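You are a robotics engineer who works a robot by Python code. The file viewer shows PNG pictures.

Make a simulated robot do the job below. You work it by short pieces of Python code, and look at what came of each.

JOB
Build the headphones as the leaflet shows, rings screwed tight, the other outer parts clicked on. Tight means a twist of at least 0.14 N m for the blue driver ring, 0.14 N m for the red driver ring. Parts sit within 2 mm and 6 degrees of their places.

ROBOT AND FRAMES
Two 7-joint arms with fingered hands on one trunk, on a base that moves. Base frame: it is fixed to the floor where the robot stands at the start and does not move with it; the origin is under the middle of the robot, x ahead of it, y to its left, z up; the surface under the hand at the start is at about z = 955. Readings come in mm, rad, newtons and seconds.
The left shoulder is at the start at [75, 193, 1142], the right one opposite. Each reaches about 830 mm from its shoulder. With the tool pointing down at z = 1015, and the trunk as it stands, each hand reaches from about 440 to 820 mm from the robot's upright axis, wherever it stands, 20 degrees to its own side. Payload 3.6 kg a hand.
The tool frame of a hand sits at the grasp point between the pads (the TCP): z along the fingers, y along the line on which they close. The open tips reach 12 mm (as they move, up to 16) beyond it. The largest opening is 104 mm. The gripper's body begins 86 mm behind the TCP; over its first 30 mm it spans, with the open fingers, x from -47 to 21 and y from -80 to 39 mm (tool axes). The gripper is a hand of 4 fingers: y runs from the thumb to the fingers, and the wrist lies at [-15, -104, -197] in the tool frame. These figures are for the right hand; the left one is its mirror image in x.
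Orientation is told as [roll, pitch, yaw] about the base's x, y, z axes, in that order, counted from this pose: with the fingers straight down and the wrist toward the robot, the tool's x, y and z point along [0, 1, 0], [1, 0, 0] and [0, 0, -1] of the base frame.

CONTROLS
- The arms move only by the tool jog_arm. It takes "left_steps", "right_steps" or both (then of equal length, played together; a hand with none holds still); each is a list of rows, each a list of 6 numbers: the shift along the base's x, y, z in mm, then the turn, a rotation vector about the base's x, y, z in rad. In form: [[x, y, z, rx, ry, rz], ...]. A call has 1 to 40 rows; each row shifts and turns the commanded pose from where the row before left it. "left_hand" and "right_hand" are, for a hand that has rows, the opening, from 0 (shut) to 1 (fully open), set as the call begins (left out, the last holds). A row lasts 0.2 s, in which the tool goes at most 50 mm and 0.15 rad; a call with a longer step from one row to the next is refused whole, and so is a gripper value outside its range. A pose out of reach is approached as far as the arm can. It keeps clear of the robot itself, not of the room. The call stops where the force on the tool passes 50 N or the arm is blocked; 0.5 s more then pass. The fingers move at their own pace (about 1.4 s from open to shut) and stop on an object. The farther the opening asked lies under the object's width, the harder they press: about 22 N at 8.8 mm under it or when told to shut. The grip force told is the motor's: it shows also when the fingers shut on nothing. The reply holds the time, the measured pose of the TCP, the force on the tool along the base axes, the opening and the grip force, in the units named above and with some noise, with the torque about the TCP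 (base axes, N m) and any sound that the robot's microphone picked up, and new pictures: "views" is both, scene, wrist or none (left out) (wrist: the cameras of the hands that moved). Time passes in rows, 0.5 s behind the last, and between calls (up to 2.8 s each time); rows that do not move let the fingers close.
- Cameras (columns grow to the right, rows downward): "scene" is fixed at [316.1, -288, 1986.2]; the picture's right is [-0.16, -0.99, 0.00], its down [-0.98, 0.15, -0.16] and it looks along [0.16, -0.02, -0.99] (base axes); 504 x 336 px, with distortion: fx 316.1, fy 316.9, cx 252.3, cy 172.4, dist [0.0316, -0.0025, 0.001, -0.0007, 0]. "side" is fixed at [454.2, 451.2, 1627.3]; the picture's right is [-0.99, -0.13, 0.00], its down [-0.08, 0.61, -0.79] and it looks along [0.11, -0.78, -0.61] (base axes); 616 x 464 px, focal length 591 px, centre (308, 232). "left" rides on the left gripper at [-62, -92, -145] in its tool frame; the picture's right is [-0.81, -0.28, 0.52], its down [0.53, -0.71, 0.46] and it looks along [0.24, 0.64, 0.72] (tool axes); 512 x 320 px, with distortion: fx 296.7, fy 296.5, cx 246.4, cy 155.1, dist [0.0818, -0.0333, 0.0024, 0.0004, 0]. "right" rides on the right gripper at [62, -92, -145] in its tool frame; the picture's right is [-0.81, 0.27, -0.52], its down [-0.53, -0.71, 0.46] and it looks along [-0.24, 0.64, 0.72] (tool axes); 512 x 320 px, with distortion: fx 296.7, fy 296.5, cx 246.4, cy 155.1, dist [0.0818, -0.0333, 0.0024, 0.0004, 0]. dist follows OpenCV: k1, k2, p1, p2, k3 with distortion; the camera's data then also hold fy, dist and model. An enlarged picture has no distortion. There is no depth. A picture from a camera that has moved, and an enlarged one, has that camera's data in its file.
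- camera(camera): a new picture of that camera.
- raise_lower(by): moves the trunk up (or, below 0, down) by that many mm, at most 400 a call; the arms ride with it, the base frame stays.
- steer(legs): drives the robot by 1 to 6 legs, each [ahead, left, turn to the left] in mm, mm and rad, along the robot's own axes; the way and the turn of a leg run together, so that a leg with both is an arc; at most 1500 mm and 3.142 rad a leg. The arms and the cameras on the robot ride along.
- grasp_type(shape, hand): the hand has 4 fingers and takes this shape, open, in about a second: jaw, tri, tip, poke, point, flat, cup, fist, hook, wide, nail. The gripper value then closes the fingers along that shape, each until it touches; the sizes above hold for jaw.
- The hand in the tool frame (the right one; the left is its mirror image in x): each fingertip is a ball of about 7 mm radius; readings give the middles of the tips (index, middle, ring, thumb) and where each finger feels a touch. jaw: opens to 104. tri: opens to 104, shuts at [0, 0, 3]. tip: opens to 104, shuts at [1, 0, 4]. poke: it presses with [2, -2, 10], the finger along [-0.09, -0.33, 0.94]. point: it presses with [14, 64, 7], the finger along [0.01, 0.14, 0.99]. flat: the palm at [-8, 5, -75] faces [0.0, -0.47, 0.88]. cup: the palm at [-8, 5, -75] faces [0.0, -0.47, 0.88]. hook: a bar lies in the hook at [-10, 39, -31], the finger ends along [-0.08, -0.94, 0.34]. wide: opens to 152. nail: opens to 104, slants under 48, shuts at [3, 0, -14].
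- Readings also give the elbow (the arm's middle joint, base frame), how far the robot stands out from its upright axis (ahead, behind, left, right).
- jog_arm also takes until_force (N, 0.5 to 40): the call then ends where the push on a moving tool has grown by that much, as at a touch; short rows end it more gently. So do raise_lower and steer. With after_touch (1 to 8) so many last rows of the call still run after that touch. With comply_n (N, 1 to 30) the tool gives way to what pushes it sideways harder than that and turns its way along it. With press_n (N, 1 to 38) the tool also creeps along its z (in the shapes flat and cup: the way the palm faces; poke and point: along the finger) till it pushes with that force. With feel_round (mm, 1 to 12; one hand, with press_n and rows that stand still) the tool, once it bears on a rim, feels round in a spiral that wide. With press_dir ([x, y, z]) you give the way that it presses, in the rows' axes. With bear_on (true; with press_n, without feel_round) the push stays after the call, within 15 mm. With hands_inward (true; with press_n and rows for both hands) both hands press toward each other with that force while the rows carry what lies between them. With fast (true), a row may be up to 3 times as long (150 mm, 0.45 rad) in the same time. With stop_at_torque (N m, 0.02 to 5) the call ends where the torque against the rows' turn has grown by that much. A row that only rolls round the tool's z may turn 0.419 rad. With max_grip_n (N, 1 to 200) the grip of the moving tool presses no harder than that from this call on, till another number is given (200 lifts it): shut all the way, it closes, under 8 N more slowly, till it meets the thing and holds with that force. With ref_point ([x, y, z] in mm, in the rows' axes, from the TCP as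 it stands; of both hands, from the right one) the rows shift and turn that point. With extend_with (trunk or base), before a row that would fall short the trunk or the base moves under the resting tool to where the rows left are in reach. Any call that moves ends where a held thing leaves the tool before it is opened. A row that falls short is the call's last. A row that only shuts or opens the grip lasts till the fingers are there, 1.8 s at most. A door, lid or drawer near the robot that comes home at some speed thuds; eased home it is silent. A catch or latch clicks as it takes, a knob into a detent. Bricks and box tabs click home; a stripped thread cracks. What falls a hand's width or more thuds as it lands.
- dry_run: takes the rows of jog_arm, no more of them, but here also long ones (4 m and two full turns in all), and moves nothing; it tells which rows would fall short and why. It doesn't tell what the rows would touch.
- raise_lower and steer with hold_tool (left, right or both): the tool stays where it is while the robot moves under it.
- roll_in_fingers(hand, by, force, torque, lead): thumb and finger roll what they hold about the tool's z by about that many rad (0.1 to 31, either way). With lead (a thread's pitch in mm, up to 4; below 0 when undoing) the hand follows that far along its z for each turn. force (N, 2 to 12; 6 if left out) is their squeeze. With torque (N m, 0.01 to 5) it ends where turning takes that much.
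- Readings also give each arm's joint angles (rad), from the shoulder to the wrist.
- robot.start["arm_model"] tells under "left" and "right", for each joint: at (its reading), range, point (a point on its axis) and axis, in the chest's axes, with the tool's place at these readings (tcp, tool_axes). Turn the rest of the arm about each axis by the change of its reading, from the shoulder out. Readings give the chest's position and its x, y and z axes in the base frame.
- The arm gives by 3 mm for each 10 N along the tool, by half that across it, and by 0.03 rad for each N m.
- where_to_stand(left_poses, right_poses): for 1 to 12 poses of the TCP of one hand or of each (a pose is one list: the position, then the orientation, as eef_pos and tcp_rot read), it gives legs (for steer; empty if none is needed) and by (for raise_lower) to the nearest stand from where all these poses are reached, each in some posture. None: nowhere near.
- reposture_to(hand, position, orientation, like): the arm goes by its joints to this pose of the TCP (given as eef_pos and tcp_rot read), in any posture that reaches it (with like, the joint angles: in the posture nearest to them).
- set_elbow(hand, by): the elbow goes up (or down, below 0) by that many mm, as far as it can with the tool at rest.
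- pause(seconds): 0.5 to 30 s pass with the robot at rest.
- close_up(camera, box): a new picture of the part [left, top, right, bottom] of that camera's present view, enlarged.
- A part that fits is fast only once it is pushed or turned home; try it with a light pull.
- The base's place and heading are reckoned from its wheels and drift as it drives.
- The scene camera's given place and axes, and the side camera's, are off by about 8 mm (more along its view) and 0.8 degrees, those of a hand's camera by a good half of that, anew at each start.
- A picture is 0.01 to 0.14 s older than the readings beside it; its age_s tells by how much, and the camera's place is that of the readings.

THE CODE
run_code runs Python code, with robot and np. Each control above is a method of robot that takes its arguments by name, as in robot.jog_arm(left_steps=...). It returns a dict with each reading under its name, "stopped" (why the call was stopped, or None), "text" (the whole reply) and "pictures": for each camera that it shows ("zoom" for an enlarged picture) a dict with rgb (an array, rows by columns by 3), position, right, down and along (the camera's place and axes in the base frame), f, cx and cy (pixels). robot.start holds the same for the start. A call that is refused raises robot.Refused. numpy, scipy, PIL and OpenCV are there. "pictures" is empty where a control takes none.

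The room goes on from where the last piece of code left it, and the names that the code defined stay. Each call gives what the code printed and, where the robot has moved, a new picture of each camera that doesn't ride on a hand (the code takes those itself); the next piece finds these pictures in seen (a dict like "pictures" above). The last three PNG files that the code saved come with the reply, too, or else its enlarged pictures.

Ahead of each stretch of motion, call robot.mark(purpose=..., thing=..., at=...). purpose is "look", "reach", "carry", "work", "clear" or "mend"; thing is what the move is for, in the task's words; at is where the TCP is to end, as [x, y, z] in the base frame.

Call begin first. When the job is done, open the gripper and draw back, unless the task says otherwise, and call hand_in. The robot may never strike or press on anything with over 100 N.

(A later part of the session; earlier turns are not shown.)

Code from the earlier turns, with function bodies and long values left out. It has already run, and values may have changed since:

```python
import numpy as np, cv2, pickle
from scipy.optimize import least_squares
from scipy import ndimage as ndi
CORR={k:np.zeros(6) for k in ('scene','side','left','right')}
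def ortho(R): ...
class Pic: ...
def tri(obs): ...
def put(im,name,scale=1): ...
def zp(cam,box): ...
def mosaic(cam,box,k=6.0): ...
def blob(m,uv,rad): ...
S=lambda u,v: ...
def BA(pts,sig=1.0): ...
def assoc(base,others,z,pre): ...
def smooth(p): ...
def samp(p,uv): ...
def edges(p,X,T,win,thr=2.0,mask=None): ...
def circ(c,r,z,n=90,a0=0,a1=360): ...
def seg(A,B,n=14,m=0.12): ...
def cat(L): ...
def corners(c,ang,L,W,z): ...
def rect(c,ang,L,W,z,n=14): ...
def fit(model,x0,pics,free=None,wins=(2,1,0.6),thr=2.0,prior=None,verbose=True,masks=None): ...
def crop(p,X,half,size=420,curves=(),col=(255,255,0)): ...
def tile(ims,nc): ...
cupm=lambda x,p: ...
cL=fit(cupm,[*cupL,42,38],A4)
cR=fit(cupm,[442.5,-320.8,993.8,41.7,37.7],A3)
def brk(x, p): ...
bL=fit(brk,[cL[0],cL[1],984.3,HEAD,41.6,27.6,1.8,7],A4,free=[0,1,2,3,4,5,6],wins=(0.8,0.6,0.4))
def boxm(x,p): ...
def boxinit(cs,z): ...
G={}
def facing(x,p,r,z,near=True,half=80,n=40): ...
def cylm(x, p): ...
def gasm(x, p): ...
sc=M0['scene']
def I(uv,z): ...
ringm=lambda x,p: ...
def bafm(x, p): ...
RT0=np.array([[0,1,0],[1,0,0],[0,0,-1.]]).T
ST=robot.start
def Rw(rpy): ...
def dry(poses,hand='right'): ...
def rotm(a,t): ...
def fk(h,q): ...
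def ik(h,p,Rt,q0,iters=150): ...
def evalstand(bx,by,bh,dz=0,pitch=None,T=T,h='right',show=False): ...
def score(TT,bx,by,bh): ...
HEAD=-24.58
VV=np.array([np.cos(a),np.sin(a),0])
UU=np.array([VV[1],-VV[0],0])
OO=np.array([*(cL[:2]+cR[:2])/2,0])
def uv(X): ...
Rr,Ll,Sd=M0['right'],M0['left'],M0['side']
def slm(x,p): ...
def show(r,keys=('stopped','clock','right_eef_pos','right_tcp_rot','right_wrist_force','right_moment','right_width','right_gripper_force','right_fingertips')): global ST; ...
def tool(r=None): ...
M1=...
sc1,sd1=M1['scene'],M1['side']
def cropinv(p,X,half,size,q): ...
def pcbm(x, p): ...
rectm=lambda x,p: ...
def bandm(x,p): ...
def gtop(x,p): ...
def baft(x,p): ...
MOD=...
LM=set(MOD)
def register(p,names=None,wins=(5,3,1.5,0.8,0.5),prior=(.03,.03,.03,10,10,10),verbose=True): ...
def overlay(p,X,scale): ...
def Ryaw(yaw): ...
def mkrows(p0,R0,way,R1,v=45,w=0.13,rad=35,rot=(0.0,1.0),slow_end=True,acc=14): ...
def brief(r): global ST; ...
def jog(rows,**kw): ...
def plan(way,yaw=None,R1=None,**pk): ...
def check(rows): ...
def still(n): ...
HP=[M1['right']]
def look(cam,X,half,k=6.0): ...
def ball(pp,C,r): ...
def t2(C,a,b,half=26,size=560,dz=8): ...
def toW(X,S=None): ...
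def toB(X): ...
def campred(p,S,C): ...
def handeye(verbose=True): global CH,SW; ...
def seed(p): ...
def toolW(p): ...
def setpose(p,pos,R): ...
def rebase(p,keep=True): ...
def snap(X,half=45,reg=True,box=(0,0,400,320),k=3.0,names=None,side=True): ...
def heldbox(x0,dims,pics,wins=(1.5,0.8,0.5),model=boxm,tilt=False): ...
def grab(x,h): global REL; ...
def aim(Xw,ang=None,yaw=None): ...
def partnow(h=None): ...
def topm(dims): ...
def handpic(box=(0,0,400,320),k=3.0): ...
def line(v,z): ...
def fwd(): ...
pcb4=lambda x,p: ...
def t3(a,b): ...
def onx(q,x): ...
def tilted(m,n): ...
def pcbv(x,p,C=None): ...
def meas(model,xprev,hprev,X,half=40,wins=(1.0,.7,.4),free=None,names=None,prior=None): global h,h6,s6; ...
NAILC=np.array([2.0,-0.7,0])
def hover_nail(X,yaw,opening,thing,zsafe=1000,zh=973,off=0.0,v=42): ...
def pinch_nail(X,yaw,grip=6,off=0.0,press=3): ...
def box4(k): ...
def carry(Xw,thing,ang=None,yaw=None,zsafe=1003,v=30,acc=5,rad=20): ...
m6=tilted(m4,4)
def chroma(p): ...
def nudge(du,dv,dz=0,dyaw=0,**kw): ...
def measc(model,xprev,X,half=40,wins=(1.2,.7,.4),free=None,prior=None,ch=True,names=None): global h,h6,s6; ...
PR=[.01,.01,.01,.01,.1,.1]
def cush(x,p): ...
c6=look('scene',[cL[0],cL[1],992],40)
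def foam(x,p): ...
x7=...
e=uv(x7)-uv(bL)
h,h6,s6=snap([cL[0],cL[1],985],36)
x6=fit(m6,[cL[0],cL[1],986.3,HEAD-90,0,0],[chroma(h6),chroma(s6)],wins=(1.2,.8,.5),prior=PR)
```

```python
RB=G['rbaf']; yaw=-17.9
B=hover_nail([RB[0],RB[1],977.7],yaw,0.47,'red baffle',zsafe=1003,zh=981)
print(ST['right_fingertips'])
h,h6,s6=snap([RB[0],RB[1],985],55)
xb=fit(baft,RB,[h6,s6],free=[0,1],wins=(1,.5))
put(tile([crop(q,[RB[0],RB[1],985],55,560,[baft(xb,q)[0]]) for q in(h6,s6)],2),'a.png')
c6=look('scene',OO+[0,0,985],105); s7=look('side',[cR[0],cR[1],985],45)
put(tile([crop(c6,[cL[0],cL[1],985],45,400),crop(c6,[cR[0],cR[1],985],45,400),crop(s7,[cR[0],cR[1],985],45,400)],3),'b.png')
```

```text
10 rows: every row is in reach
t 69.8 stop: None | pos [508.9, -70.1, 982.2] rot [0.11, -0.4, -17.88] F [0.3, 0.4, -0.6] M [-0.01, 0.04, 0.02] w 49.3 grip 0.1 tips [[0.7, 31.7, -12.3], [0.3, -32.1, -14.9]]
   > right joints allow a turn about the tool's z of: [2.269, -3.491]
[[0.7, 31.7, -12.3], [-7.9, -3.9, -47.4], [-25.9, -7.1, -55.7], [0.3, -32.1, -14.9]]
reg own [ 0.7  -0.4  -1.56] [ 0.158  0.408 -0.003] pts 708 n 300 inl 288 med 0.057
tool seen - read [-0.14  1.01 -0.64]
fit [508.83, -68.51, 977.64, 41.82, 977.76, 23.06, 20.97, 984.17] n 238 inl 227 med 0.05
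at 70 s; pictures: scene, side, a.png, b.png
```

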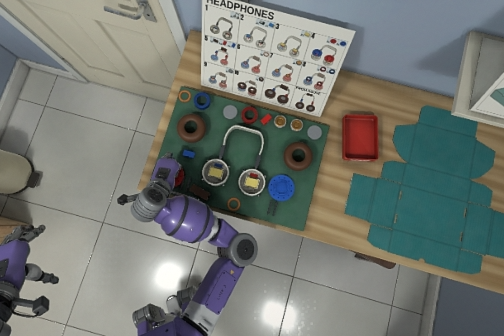

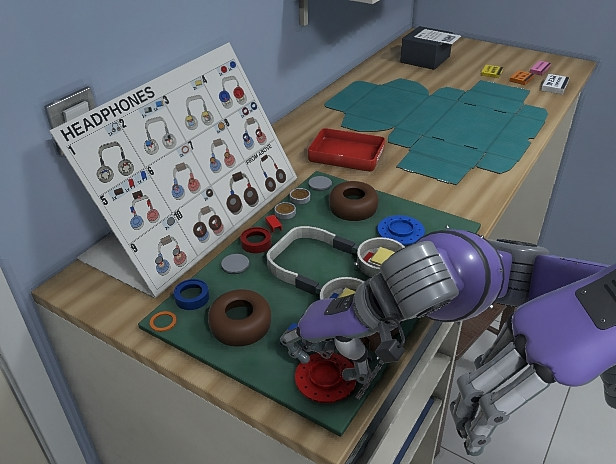

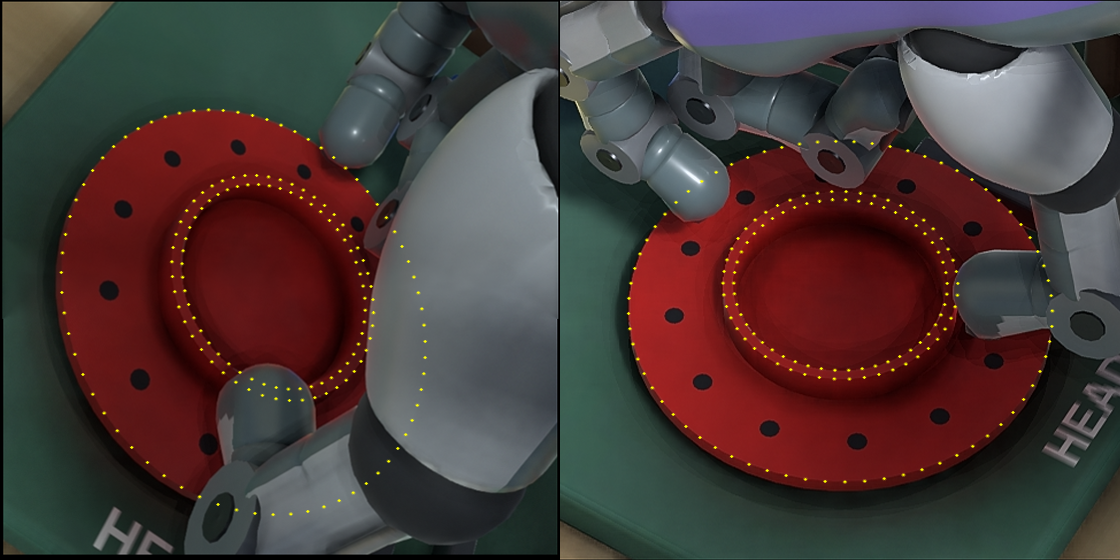

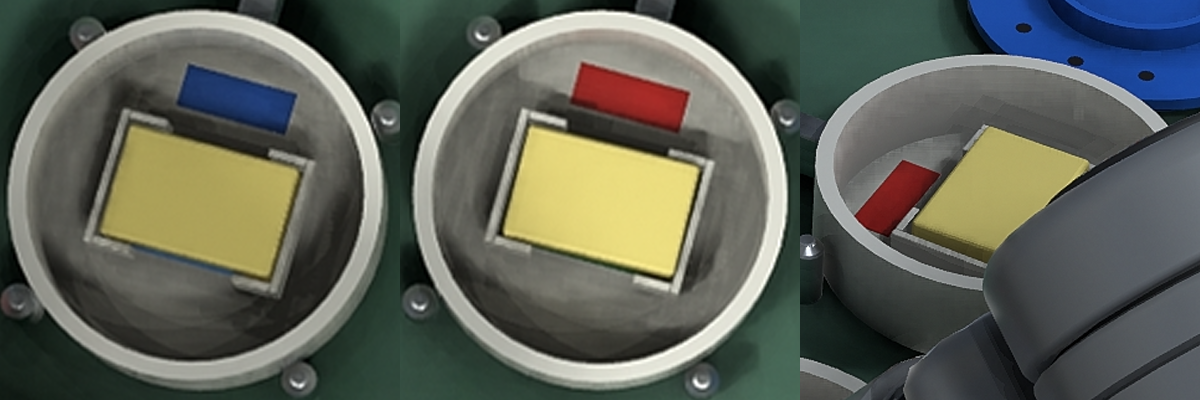

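```python
def pinch_nail(X,yaw,grip=6,off=0.0,press=3,zs=970.6,C=None):
    t=np.array(ST['right_fingertips']); C=(t[0]+t[3])/2*[1,1,0] if C is None else np.array(C)
    tp,tR=toolW(h); d=np.array(X[:3])-(tp+tR@(C-[0,off,0])); gap=tp[2]+7.3-zs
    rv=(Ryaw(yaw)*Rw(ST['right_tcp_rot']).inv()).as_rotvec()
    print('correction',d[:2].round(2),'gap',round(gap,1))
    n=int(np.ceil(max(gap-4,0)/3.2))+1
    jog([[d[0]*.7,d[1]*.7,-1,*(rv*.7)],[d[0]*.3,d[1]*.3,-2,*(rv*.3)],[0,0,-1,0,0,0]]+[[0]*6]*n,press_n=press)
    jog(still(3),right_hand=0.0,max_grip_n=grip,press_n=press)
pinch_nail([RB[0],RB[1],977.7],yaw,grip=10,zs=977.7)
LM.discard('rbaf')
h,h6,s6=snap([RB[0],RB[1],980],50)
def baf3(x,p): return cat([facing(x,p,41.8,x[2],False,n=50),circ(x,23.05,x[2]+6.45,60),circ(x,20.96,x[2]+6.45,60)])
xb=fit(baf3,[RB[0],RB[1],977.7],[h6,s6],wins=(1.2,.8,.5)); grab(xb,h)
put(tile([crop(q,[RB[0],RB[1],980],50,480,[baf3(xb,q)[0]]) for q in(h6,s6)],2),'a.png')
```

```text
correction [-0.22 -0.51] gap 13.7
t 71.7 stop: None | pos [507.7, -70.5, 969.2] rot [0.11, -0.06, -17.99] F [0.7, 0.3, 3.9] M [-0.03, -0.03, -0.03] w 48.8 grip 0.1 tips [[0.7, 31.7, -12.3], [0.3, -32.1, -14.9]]
   > right_mean force: [0.02, -0.11, 0.62]
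   > right_touch: [[4.4, 29.1, -6.5], -, -, [-2.7, -26.9, -5.9]]
   > right joints allow a turn about the tool's z of: [2.269, -3.491]
t 72.8 stop: None | pos [507.2, -71.0, 970.4] rot [0.0, 0.23, -17.93] F [-0.6, -0.1, 2.1] M [0.0, -0.02, 0.02] w 41.9 grip 9.7 tips [[1.1, 28.0, -14.8], [0.2, -28.6, -14.8]]
   > right_mean force: [0.36, -0.07, 1.89]
   > right_touch: [[-0.6, 23.0, -11.6], -, -, [0.5, -22.2, -10.5]]
   > right joints allow a turn about the tool's z of: [2.269, -3.491]
reg own [ 4.32 -0.33 -0.21] [-0.049  0.737  0.029] pts 476 n 52 inl 40 med 0.121
tool seen - read [ 1.19 -1.67 -0.18]
fit [508.83, -68.05, 978.21] n 126 inl 118 med 0.05
in tool [ 3.93 -1.15 -5.37] 0
at 73 s; pictures: scene, side, a.png
```

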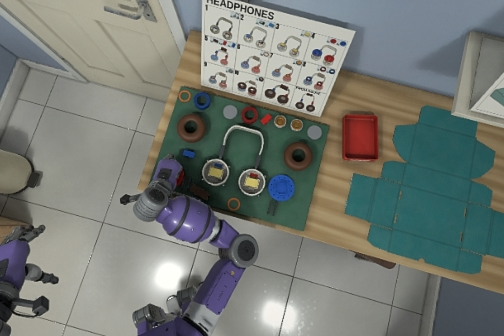

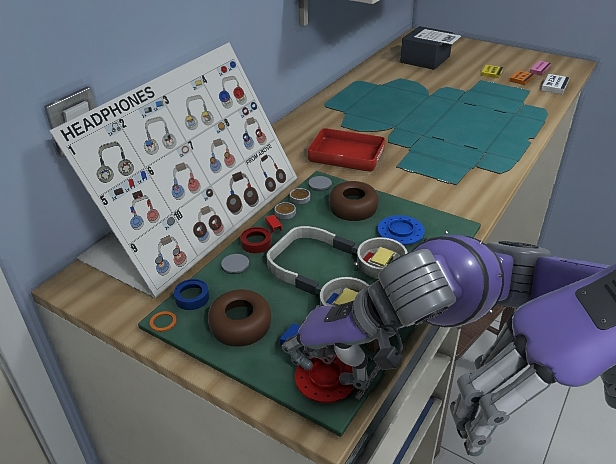

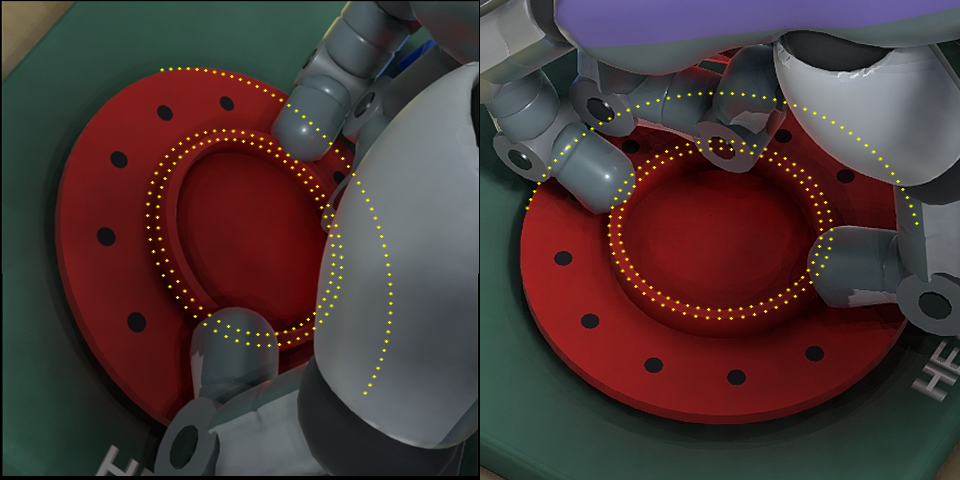

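```python
if HP[-1] is h: HP.pop()
handeye()
def register(p,names=None,wins=(5,3,1.5,0.8,0.5),prior=(.03,.03,.03,10,10,10),verbose=True):
    names=sorted(LM) if names is None else names
    X,T=cat([MOD[k](G[k],p) for k in names]); pos,R=p.pose(); H,W=p.rgb.shape[:2]
    q=p.proj(X); k=((X-pos)@R[2]>50)&(q[:,0]>0)&(q[:,0]<W)&(q[:,1]>0)&(q[:,1]<H); X,T=X[k],T[k]; o0=p.own.copy()
    for win in wins:
        e,n,ok,pm=edges(p,X,T,win,2.5)
        f=lambda o:np.r_[(((p.proj(X,CORR[p.name]+o)-e)*n).sum(1)/pm)[ok],(o-o0)*np.array(prior)]
        r=least_squares(f,p.own,loss='cauchy',f_scale=max(0.12,win*0.2),x_scale=[1,1,1,.003,.003,.003]); p.own=r.x
    f=r.fun[:-6]; p.inl=(abs(f)<0.25).sum()
    if verbose: print('reg inl',p.inl,'of',len(f),'med',np.median(abs(f)).round(3),end='; ')
    if p.inl<110: p.own=o0; print('TOO FEW, kept the readings',end='; ')
    return X
def snap(X,half=45,reg=True,box=(0,0,400,320),k=3.0,names=None,side=True):
    h=seed(handpic(box,k))
    if reg:
        register(h,names,wins=(2.0,1.2,0.6,0.4),prior=(.1,.1,.1,60,60,60)); d=toolW(h)[0]-toW(h.tool[0]); print('tool seen - read',d.round(2))
        if np.linalg.norm(d)<2.2 and h.inl>200: HP.append(h)
    p0=Pic('right',robot.camera(camera='right')['pictures']['right']); pos,R=h.pose(); setpose(p0,pos,R)
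    c0=p0.proj(X); hh=half*p0.f/((np.array(X)-pos)@R[2])
    h6=mosaic('right',[c0[0]-hh,c0[1]-hh,c0[0]+hh,c0[1]+hh],min(6,max(3,280/hh))); h6.tool=h.tool; rebase(h6,False); setpose(h6,pos,R)
    return h,h6,(look('side',X,half) if side else None)
seed(h); setpose(h6,*h.pose())
xs=fit(baf3,[RB[0],RB[1],977.7],[s6],free=[0,1],wins=(1.2,.8,.5))
xb=fit(baf3,[RB[0],RB[1],977.7],[h6],wins=(1.5,1,.6,.4)); grab(xb,h)
put(tile([crop(h6,[RB[0],RB[1],980],50,480,[baf3(xb,h6)[0]])],1),'a.png')
```

```text
S [1.42 1.94 2.42] [-0.035  0.057  0.187] -0.0063 C [ 1.19  3.15 -6.54] [ 0.021 -0.173  0.175]
[[-0.61  0.18  0.44  0.03  0.04 -0.05]
 [-0.36 -0.2  -0.37  0.01  0.02  0.01]
 [-0.07  0.06  0.08  0.03 -0.    0.01]
 [-0.44  0.56 -0.55  0.07  0.03  0.02]
 [-0.66  0.4   0.6   0.06  0.1  -0.06]
 [-0.07 -0.23  0.23 -0.04  0.    0.02]
 [ 0.56 -0.4  -1.5  -0.03  0.    0.1 ]
 [ 0.36 -0.56  0.41 -0.07 -0.18  0.11]]
ties [ 1.3  0.3  0.5 -0.4 -0.5 -0.5]
fit [508.88, -68.47, 977.7] n 96 inl 92 med 0.05
fit [508.43, -69.04, 979.51] n 72 inl 72 med 0.04
in tool [ 1.32  0.28 -6.76] 0
at 73 s; pictures: a.png
```

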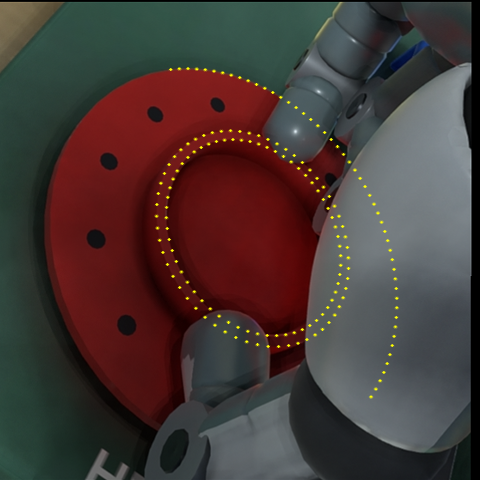

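```python
for n,cs,A in(('bar1',[(238,660),(263,577),(273,580),(248,663)],[sc,Sd,Ll,M1['right']]),('bar2',[(270,668),(295,585),(305,588),(280,671)],[sc,Sd,Ll,M1['right']]),('bar3',[(755,803),(777,718),(788,721),(765,806)],[sc1,sd1,Rr]),('bar4',[(789,813),(809,730),(820,733),(799,816)],[sc1,sd1,Rr])):
    x=boxinit(cs,977); x[3]=HEAD; x[5]=6; x[6]=970.6
    G[n]=fit(boxm,x,A,free=[0,1,2,4,5],wins=(1.5,1,.5)); MOD[n]=boxm; LM.add(n); print(uv(G[n]))
def wall(x,p): return facing(x,p,x[3],x[2],True,half=75,n=50)
G['wL']=fit(wall,[cL[0],cL[1],970.7,41.7],[Sd,Ll,Rr,M1['right']],free=[2],wins=(1.5,.8,.5)); G['wR']=fit(wall,[cR[0],cR[1],970.9,41.7],[Sd,Rr],free=[2],wins=(1.5,.8,.5))
MOD['wL']=MOD['wR']=wall; MOD['cu1']=MOD['cu2']=cush; LM|={'wL','wR'}; LM-={'cR','bR','rectR','bL'}
carry([cR[0],cR[1],1006],'red baffle',yaw=-24.8,zsafe=1014,v=38,acc=6)
h,h6,s6=snap([cR[0],cR[1],995],55)
baf5=tilted(baf3,3); PR5=[.01,.01,.01,.1,.1]
x0=partnow(h)[:3]; x5=fit(baf5,[*x0,0,0],[h6,s6],wins=(2,1.2,.6,.4),prior=PR5); print('expected',x0.round(2),'error',uv(x5)-uv(cR))
cw=fit(wall,G['wR'],[h6,s6],free=[0,1],wins=(1,.5)); print('wall',uv(cw)-uv(cR))
put(tile([crop(q,[cR[0],cR[1],995],55,600,[baf5(x5,q)[0],wall(cw,q)[0]]) for q in(h6,s6)],2),'a.png')
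```

```text
fit [476.71, -102.88, 975.97, -24.58, 45.62, 5.97, 970.6] n 183 inl 168 med 0.05
[-153.09  -59.42  975.97]
fit [469.79, -119.38, 976.16, -24.58, 46.82, 5.93, 970.6] n 152 inl 135 med 0.05
[-135.21  -58.86  976.16]
fit [357.66, -365.4, 976.53, -24.58, 47.24, 5.93, 970.6] n 101 inl 88 med 0.07
[135.15 -58.49 976.53]
fit [349.01, -381.16, 976.68, -24.58, 44.71, 5.74, 970.6] n 134 inl 98 med 0.06
[153.09 -59.8  976.68]
fit [491.87, -212.68, 973.67, 41.7] n 130 inl 126 med 0.08
fit [442.27, -320.95, 972.54, 41.7] n 54 inl 43 med 0.18
14 rows: every row is in reach
t 76.1 stop: None | pos [438.7, -325.4, 994.6] rot [0.06, 0.23, -24.75] F [0.7, 0.5, -0.7] M [-0.03, -0.03, 0.0] w 41.3 grip 9.8 tips [[1.4, 28.2, -14.7], [2.5, -26.9, -14.5]]
   > right_touch: [[-0.7, 23.7, -9.0], -, -, [0.0, -21.9, -9.0]]
   > right joints allow a turn about the tool's z of: [0.873, -2.094]
reg inl 381 of 407 med 0.046; tool seen - read [ 0.3   0.21 -0.97]
fit [441.85, -322.06, 1001.33, -3.39, -4.7] n 160 inl 153 med 0.08
expected [ 441.63 -321.92 1002.81] error [1.18 0.09 7.4 ]
fit [442.65, -321.33, 972.54, 41.7] n 64 inl 56 med 0.07
wall [  0.18   0.51 -21.39]
at 76 s; pictures: scene, side, a.png
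```

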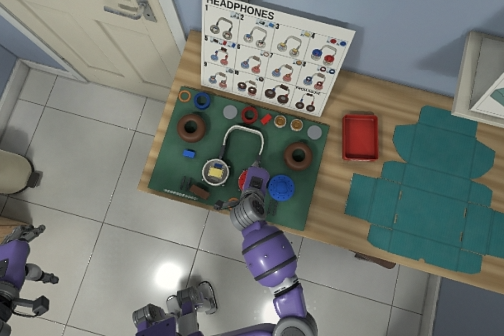

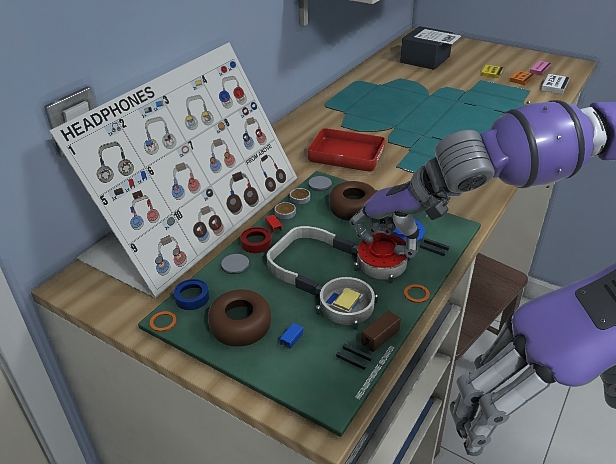

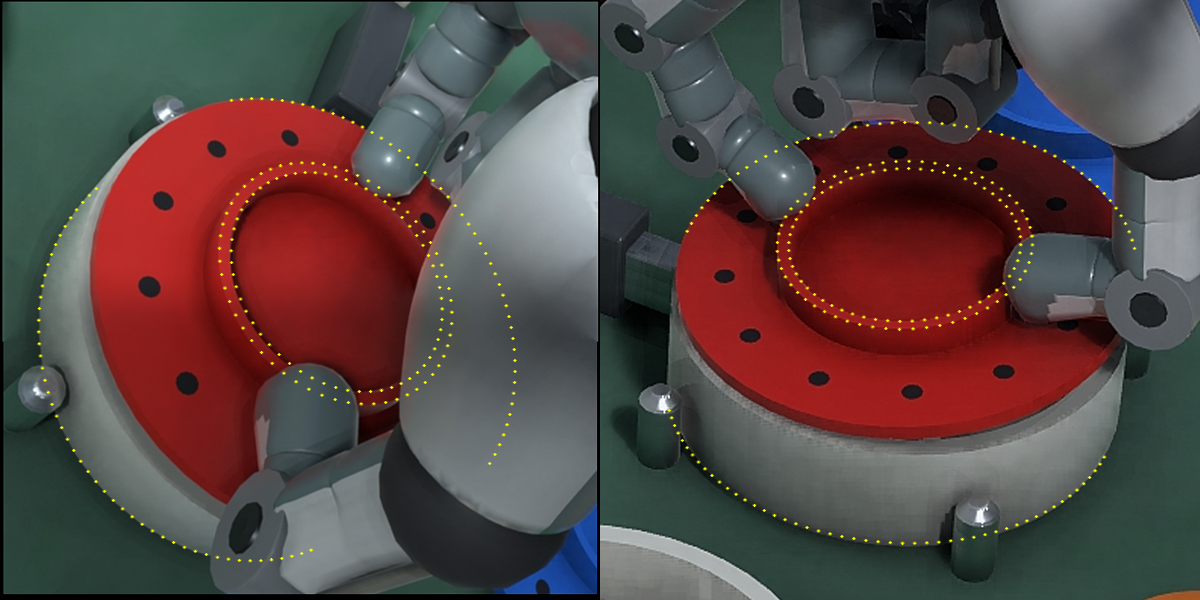

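```python
G['wR'][2]=973.3; G['wL'][2]=973.2; LM-={'wL','wR'}
robot.mark(purpose='carry',thing='red baffle',at=[439.4,-324,988])
d=-1.5*UU+0.2*VV
jog([[d[0]*.6,d[1]*.6,0,0,0,0],[d[0]*.4,d[1]*.4,0,0,0,0],[0,0,-1,0,0,0],[0,0,-1.5,0,0,0],[0,0,-1.5,0,0,0],[0,0,-1.5,0,0,0],[0,0,-1.5,0,0,0],[0,0,-1,0,0,0],[0,0,-1,0,0,0]],until_force=5)
h,h6,s6=snap([cR[0],cR[1],995],55)
x5=fit(baf5,[cR[0],cR[1],997.5,0,0],[h6,s6],wins=(2,1.2,.6,.4),prior=PR5); print('error',uv(x5)-uv(cR))
put(tile([crop(q,[cR[0],cR[1],995],55,600,[baf5(x5,q)[0]]) for q in(h6,s6)],2),'a.png')
```

```text
t 78.2 stop: stopped in row 8 (right hand): the force on the tool changed by as much as was asked; the commanded pose now lies on the row's line, as far along as the tool got | pos [440.8, -323.4, 990.2] rot [0.06, -0.06, -24.87] F [-0.6, -2.8, 0.7] M [0.04, -0.04, 0.0] w 41.3 grip 10.1 tips [[1.0, 26.8, -13.9], [0.2, -27.7, -15.3]]
   > right_touch: [[-1.3, 22.7, -9.3], -, -, [-0.6, -21.7, -9.9]]
   > right joints allow a turn about the tool's z of: [0.873, -2.094]
   > heard: snap
   > stopped in row 8 (right hand): the force on the tool changed by as much as was asked; the commanded pose now lies on the row's line, as far along as the tool got
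reg inl 307 of 332 med 0.034; tool seen - read [-0.78 -0.65 -0.51]
fit [442.57, -321.31, 996.18, 0.11, -0.02] n 174 inl 168 med 0.09
error [0.19 0.43 2.25]
at 78 s; pictures: scene, side, a.png
```

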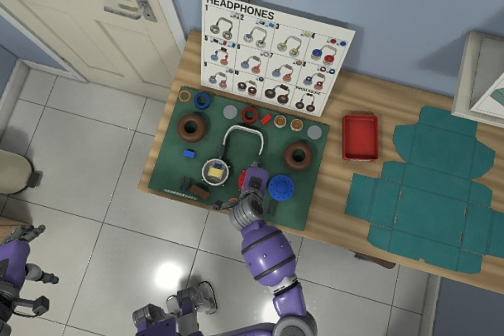

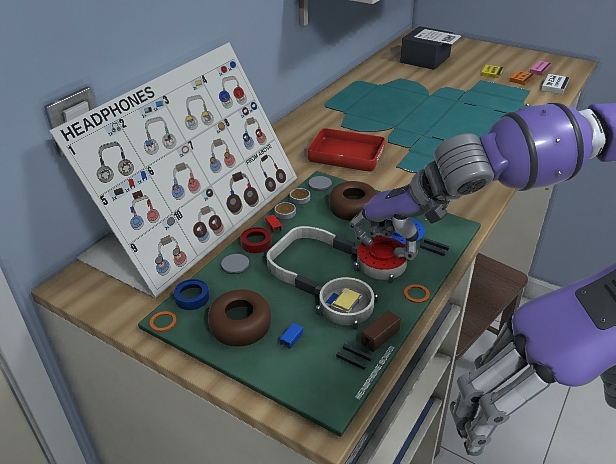

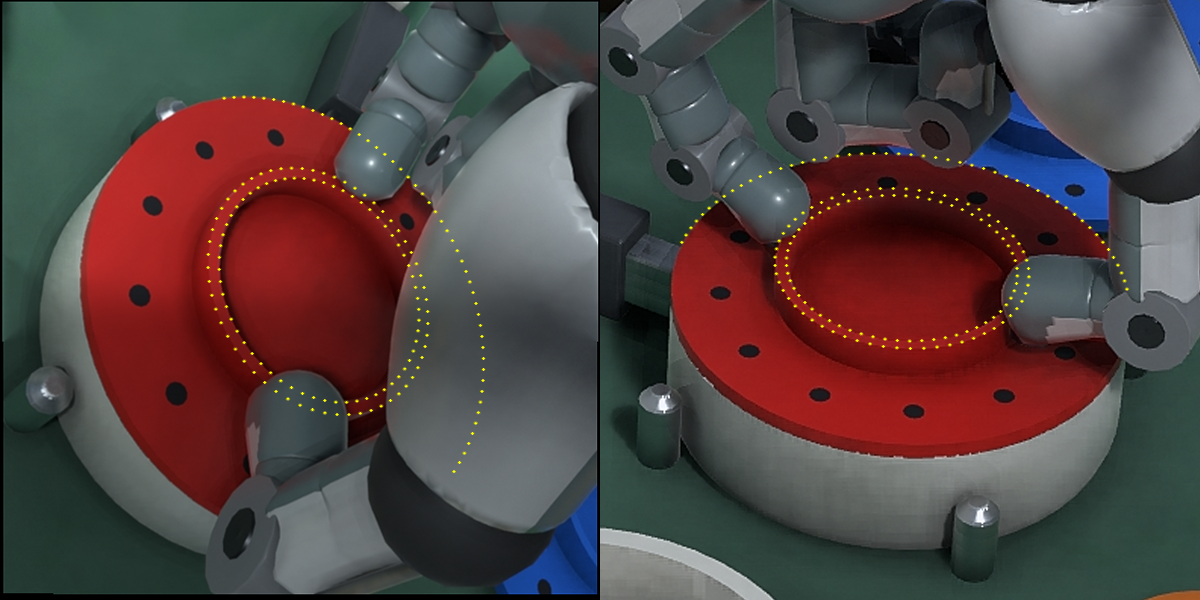

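```python
robot.mark(purpose='work',thing='red baffle',at=[440.8,-323.4,991.7])
jog([[0,0,0.6,0,0,0],[0,0,0.6,0,0,0],[0,0,0.5,0,0,0],[0]*6,[0]*6],until_force=3.5)
s7=look('side',[cR[0],cR[1],990],50)
xs=fit(baf5,x5,[s7],free=[2,3,4],wins=(1,.6,.4),prior=[.01,.1,.1])
put(crop(s7,[cR[0],cR[1],990],50,560,[baf5(x5,s7)[0]]),'a.png')
```

```text
t 79.4 stop: None | pos [440.5, -323.1, 990.9] rot [0.06, 0.0, -24.75] F [-1.0, -3.1, -0.1] M [-0.01, -0.07, 0.04] w 41.0 grip 9.9 tips [[1.1, 27.7, -14.6], [0.3, -27.6, -15.0]]
   > right_mean force: [-1.03, -2.56, -1.11]
   > right_touch: [[0.0, 23.7, -8.0], -, -, [-0.3, -21.7, -8.6]]
   > right joints allow a turn about the tool's z of: [0.873, -2.094]
fit [442.57, -321.31, 996.3, -0.09, -0.23] n 106 inl 103 med 0.05
at 79 s; pictures: scene, side, a.png
```

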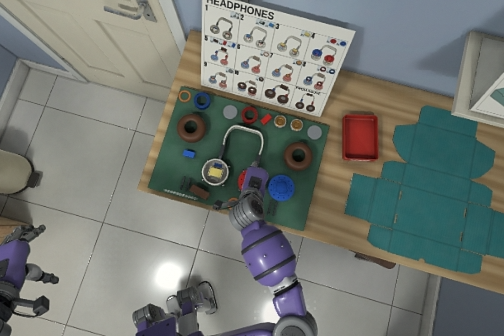

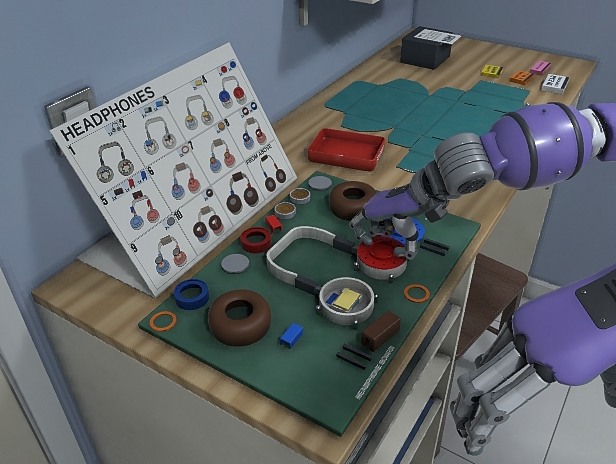

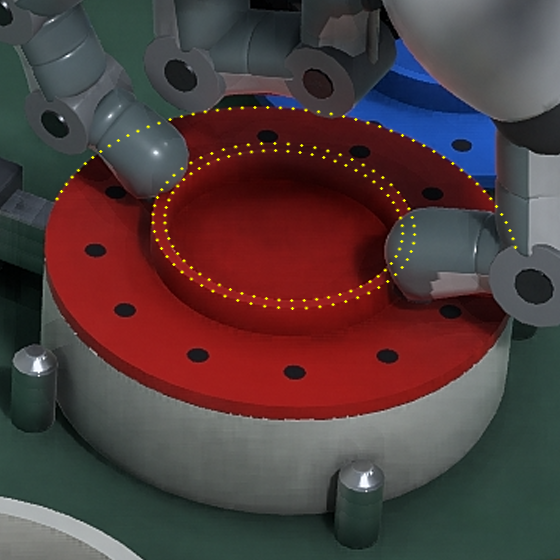

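```python
def hover_nail(X,yaw,opening,thing,zsafe=1000,zh=973,off=0.0,v=42,wait=0,C=None,zend=961):
    p=tool()[0]; Rn=Ryaw(yaw).as_matrix()@RT0; B=toB(X)-Rn@((NAILC if C is None else np.array(C))-[0,off,0])
    rows=np.r_[still(wait),plan([[p[0],p[1],zsafe],[B[0],B[1],zsafe],[B[0],B[1],zh]],yaw,v=v,rad=22,rot=(0.12,0.85),acc=7)]
    assert check(rows)
    robot.mark(purpose='reach',thing=thing,at=[B[0],B[1],zend]); jog(rows,right_hand=opening); return B
G['rbaf']=np.array([x5[0],x5[1],996.4,41.8,993.6,23.05,20.96,1002.85]); LM.add('rbaf')
BB=G['bbaf']; yaw=-27.1
B=hover_nail([BB[0],BB[1],978.3],yaw,0.47,'blue baffle',zsafe=1014,zh=982,wait=2,C=[0.6,-0.3,0],zend=969)
h,h6,s6=snap([BB[0],BB[1],985],55)
xb=fit(baft,BB,[h6,s6],free=[0,1],wins=(1,.5))
put(tile([crop(q,[BB[0],BB[1],985],55,480,[baft(xb,q)[0]]) for q in(h6,s6)],2),'a.png')
c6=look('scene',OO+[0,0,985],105); s7=look('side',OO+[0,0,985],100)
cl=fit(cupm,G['cL'],[c6,s7,h],free=[0,1,2],wins=(1,.5)); rb=fit(baft,G['rbaf'],[c6,s7,h],free=[0,1,2,7],wins=(1,.5)); print(uv(cl),uv(rb))
```

```text
12 rows: every row is in reach
t 82.8 stop: None | pos [388.7, -436.9, 983.8] rot [-0.17, -0.06, -27.33] F [0.2, 1.4, -0.3] M [0.01, 0.0, -0.01] w 48.7 grip 0.0 tips [[0.6, 31.0, -13.8], [-0.1, -31.6, -13.8]]
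   > right joints allow a turn about the tool's z of: [1.396, -1.745]
reg inl 147 of 164 med 0.065; tool seen - read [ 0.58 -0.72 -0.73]
fit [390.06, -433.73, 978.34, 41.65, 975.23, 23.02, 20.95, 984.64] n 28 inl 26 med 0.09
fit [492.73, -211.57, 993.94, 41.7, 37.65] n 339 inl 337 med 0.04
fit [442.68, -321.17, 996.1, 41.8, 993.6, 23.05, 20.96, 1002.55] n 224 inl 186 med 0.05
[-60.91   0.35 993.94] [ 59.58   0.43 996.1 ]
at 83 s; pictures: scene, side, a.png
```

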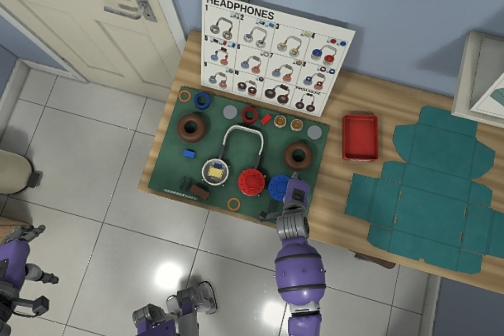

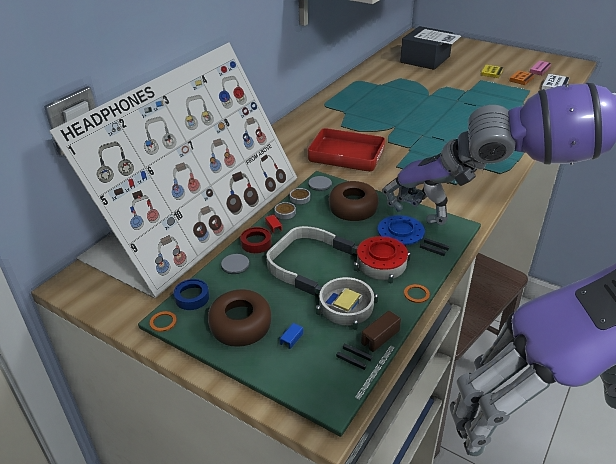

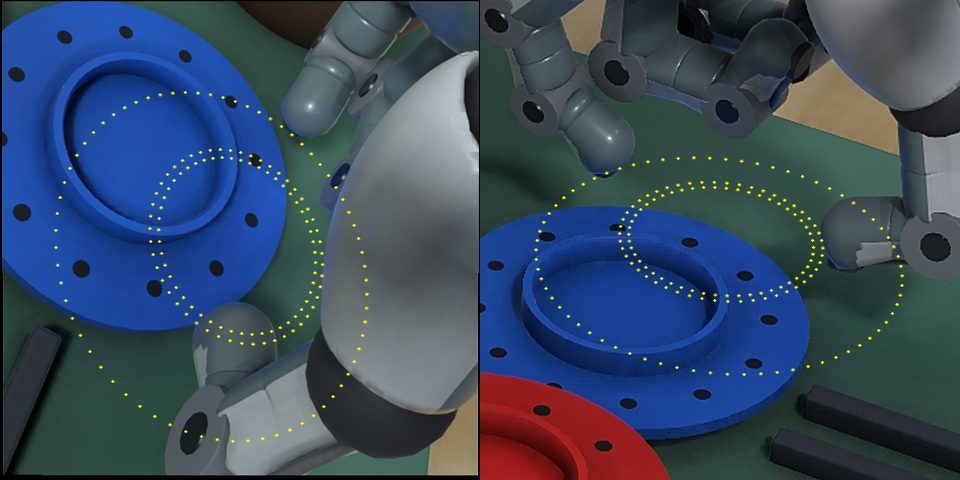

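```python
def survey():
    global SC,SD
    SC=mosaic('scene',[140,78,340,240]); SD=mosaic('side',[130,160,485,445])
survey()
c0=tri([(h6,cropinv(h6,[BB[0],BB[1],985],55,480,(146,147))),(s6,cropinv(s6,[BB[0],BB[1],985],55,480,(624-480,294)))]); print(c0)
G['bbaf']=fit(baft,np.r_[c0[:2],BB[2:]],[h6,s6,SC],free=[0,1],wins=(2,1,.5)); print('moved by',G['bbaf'][:2]-BB[:2]); BB=G['bbaf']
for k in('cL','rbaf','slL','slR','band','pad','bcov','rcov','g1','g2','d1','d2','m1','m2','bring','rring'):
    a=fit(MOD[k],G[k],[SC],free=[0,1],wins=(1.5,1,.5),verbose=False); b=fit(MOD[k],G[k],[SD],free=[0,1],wins=(1.5,1,.5),verbose=False)
    print(k,(uv(a)-uv(G[k]))[:2],(uv(b)-uv(G[k]))[:2])
put(overlay(SC,cat([MOD[k](G[k],SC) for k in LM|{'cu1','cu2'}])[0],0.9),'a.png')
```

```text
[ 411.51925595 -411.85733593  983.51724529]
fit [411.46, -411.58, 978.34, 41.65, 975.23, 23.02, 20.95, 984.64] n 290 inl 276 med 0.06
moved by [21.25876261 21.75691342]
cL [-1.35  0.28] [-1.08  0.55]
rbaf [-1.39 -0.61] [-0.52 -0.12]
slL [-0.57  0.45] [-0.79  0.56]
slR [-0.81 -0.08] [-0.79 -0.27]
band [ 0.   -0.06] [0.   0.08]
pad [-0.28  0.11] [-0.05  0.24]
bcov [ 0.07 -0.14] [-0.02  0.21]
rcov [ 0.07 -0.17] [-0.05 -0.05]
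g1 [-0.06 -0.01] [0.04 0.1 ]
g2 [-0.13 -0.03] [0.   0.05]
d1 [ 0.09 -0.08] [-0.03  0.01]
d2 [ 0.08 -0.08] [-0.04 -0.02]
m1 [-0.06  0.02] [0.02 0.05]
m2 [-0.05  0.05] [ 0.03 -0.11]
bring [-0.02  0.03] [-0.01  0.06]
rring [-0.04  0.07] [0.02 0.08]
at 83 s; pictures: a.png
```

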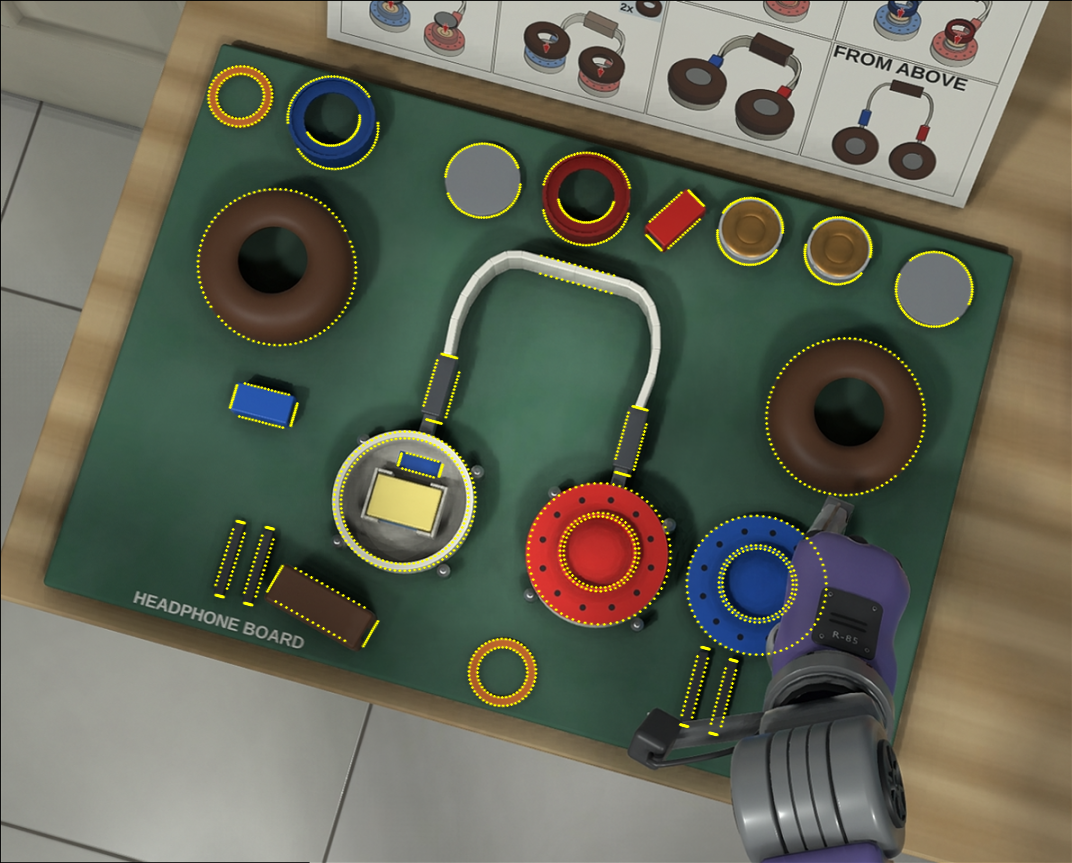

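```python
FR=['cL','cR','bL','bR','rectB','rectR','slL','slR','band']; ANG={'bL':3,'bR':3,'rectB':3,'rectR':3,'slL':3,'slR':3,'band':3,'pad':3,'bcov':3,'rcov':3}
def fmove(k,x):
    g=np.array(G[k],float); a=np.radians(x[2]); d=g[:2]-OO[:2]
    g[:2]=OO[:2]+x[:2]+np.array([np.cos(a)*d[0]-np.sin(a)*d[1],np.sin(a)*d[0]+np.cos(a)*d[1]])
    if k in ANG: g[3]+=x[2]
    return g
def frameupd(pics,wins=(1.5,.9,.5),names=None):
    ks=[k for k in FR if k in LM] if names is None else names
    x=fit(lambda x,p:cat([MOD[k](fmove(k,x),p) for k in ks]),[0,0,0],pics,wins=wins,prior=[.05,.05,.1])
    for k in FR: G[k]=fmove(k,x)
    print('cups at',uv(G['cL'])[:2],uv(G['cR'])[:2],'angle',round(G['band'][3]+90,2))
LM.discard('rbaf'); frameupd([SC,SD]); 
G['rbaf']=fit(baft,np.r_[G['cR'][:2],G['rbaf'][2:]],[SC,SD],free=[0,1,2,7],wins=(1,.6,.4)); print(uv(G['rbaf'])); FR.append('rbaf'); LM.add('rbaf')
# phase of the blue baffle's dots
def dots(x,p,z):
    a=np.radians(np.arange(0,360,0.5)); X=np.stack([x[0]+32.8*np.cos(a),x[1]+32.8*np.sin(a),z+0*a],1); v=samp(p,p.proj(X)).max(1); v=v/ndi.median_filter(v,41,mode='wrap')
    f=np.clip(v,0,1).reshape(12,60).mean(0); w=1-f; return np.degrees(np.angle((w*np.exp(2j*np.pi*np.arange(60)/60)).sum()))/12
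print('dot phase vs board',(dots(BB,SD,978.3)-HEAD+15)%30-15,(dots(G['rbaf'],SC,997)-HEAD+15)%30-15)
register(h,wins=(1.5,.8,.5)); print(toolW(h)[0]-toW(h.tool[0]))
```

```text
fit [0.56, 1.11, -0.34] n 579 inl 551 med 0.1
cups at [-60.79   0.44] [58.3  -0.34] angle -24.9
fit [442.59, -319.77, 997.2, 41.8, 993.6, 23.05, 20.96, 1003.65] n 294 inl 286 med 0.06
[ 58.34  -0.23 997.2 ]
dot phase vs board -2.4967492544630687 0.9272194097680284
reg inl 147 of 193 med 0.083; [ 0.36929269 -0.60191319 -0.73585832]
at 83 s; pictures: none, as the robot has not moved
```

```python
yaw=-27.5; B=toB([BB[0],BB[1],978.3])-Ryaw(yaw).as_matrix()@RT0@np.array([0.6,-0.3,0])
robot.mark(purpose='reach',thing='blue baffle',at=[B[0],B[1],969])
jog(plan([[B[0],B[1],980]],yaw,v=12,acc=4))
h,h6,s6=snap([BB[0],BB[1],985],55)
xb=fit(baft,BB,[h6,s6],free=[0,1],wins=(1,.5))
if np.linalg.norm(xb[:2]-BB[:2])<1:
    pinch_nail([BB[0],BB[1],978.3],yaw,grip=10,zs=978.3)
    LM.discard('bbaf')
    h,h6,s6=snap([BB[0],BB[1],980],50)
    xb=fit(baf3,[BB[0],BB[1],978.3],[h6,s6],wins=(1.2,.8,.5)); grab(xb,h)
put(tile([crop(q,[BB[0],BB[1],980],50,480,[baf3(xb,q)[0]]) for q in(h6,s6)],2),'a.png')
```

```text
t 84.2 stop: None | pos [408.5, -414.0, 979.2] rot [0.17, 0.06, -27.16] F [-0.3, 0.8, -0.3] M [0.0, 0.0, -0.05] w 48.7 grip 0.0 tips [[0.6, 31.0, -13.8], [-0.1, -31.6, -13.8]]
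   > right joints allow a turn about the tool's z of: [1.222, -1.92]
reg inl 347 of 367 med 0.043; tool seen - read [0.22 0.33 0.41]
fit [411.46, -411.6, 978.34, 41.65, 975.23, 23.02, 20.95, 984.64] n 199 inl 193 med 0.05
correction [ 0.63 -0.91] gap 11.2
t 85.8 stop: None | pos [408.5, -415.4, 969.7] rot [-0.34, -0.06, -27.73] F [0.2, -0.3, 4.1] M [0.09, 0.04, -0.03] w 48.8 grip 0.1 tips [[0.6, 31.0, -13.8], [-0.1, -31.6, -13.8]]
   > right_mean force: [0.16, 0.2, 1.22]
   > right_touch: [[3.9, 29.1, -6.0], -, -, [-2.9, -27.1, -5.3]]
   > right joints allow a turn about the tool's z of: [1.396, -1.92]
t 86.9 stop: None | pos [409.2, -415.8, 968.5] rot [-0.29, -0.06, -27.79] F [-0.5, 0.4, 2.4] M [-0.01, 0.03, -0.07] w 41.3 grip 10.3 tips [[1.0, 27.3, -14.2], [1.7, -27.8, -14.7]]
   > right_mean force: [-0.02, -0.17, 2.04]
   > right_touch: [[1.8, 23.0, -12.1], -, -, [-1.0, -23.0, -11.4]]
   > right joints allow a turn about the tool's z of: [1.396, -1.92]
reg inl 239 of 249 med 0.048; tool seen - read [-0.62  0.75  0.43]
fit [411.47, -411.76, 978.06] n 194 inl 192 med 0.04
in tool [ 0.83  0.26 -6.46] 0
at 87 s; pictures: scene, side, a.png
```

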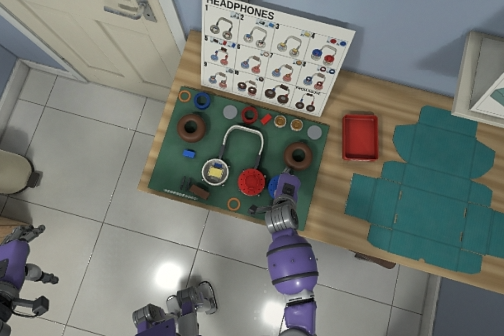

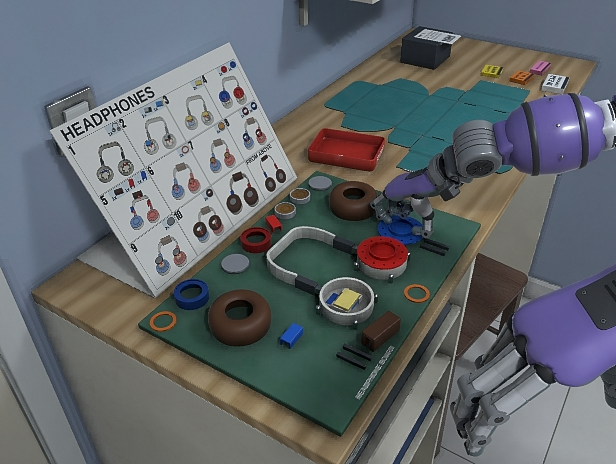

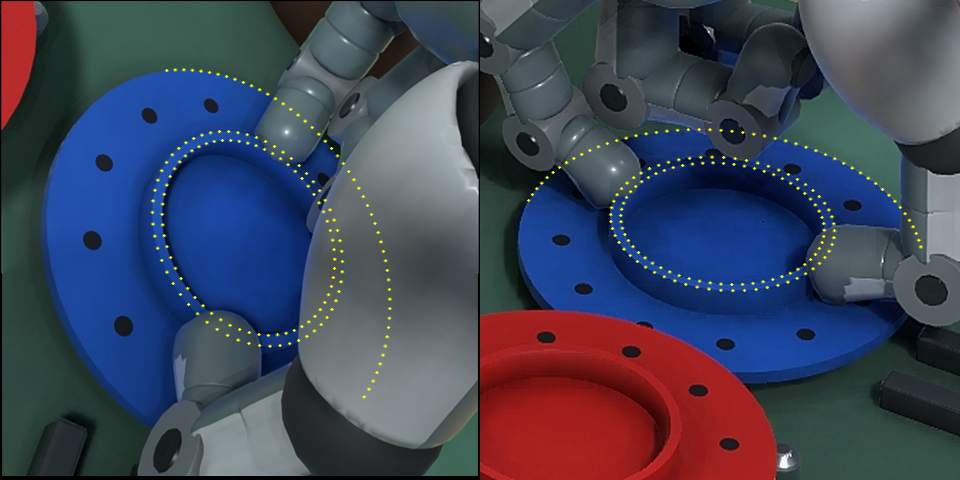

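```python
cL=G['cL']; cR=G['cR']; LM-={'cL','rectB'}
carry([cL[0],cL[1],1008.5],'blue baffle',yaw=-25.2,zsafe=1024,v=38,acc=7)
h,h6,s6=snap([cL[0],cL[1],995],55)
x0=partnow(h)[:3]; x5=fit(baf5,[*x0,0,0],[h6,s6],wins=(2.5,1.5,1,.6,.4),prior=PR5); print('expected',x0.round(2),'error',uv(x5)-uv(cL))
put(tile([crop(q,[cL[0],cL[1],998],55,560,[baf5(x5,q)[0]]) for q in(h6,s6)],2),'a.png')
```

```text
13 rows: every row is in reach
t 89.9 stop: None | pos [490.5, -212.8, 998.3] rot [0.46, 0.23, -25.15] F [-0.4, 0.3, -0.4] M [-0.02, 0.02, 0.01] w 40.7 grip 10.0 tips [[1.0, 27.3, -14.2], [1.9, -28.3, -14.4]]
   > right_touch: [[-3.2, 24.0, -8.0], -, -, [-0.8, -22.1, -8.8]]
   > right joints allow a turn about the tool's z of: [0.524, -2.269]
reg inl 236 of 277 med 0.065; tool seen - read [ 0.88  0.27 -0.14]
fit [493.57, -210.08, 1005.66, -3.67, -3.57] n 189 inl 185 med 0.05
expected [ 493.09 -210.29 1006.9 ] error [-1.83  0.05 12.08]
at 90 s; pictures: scene, side, a.png
```

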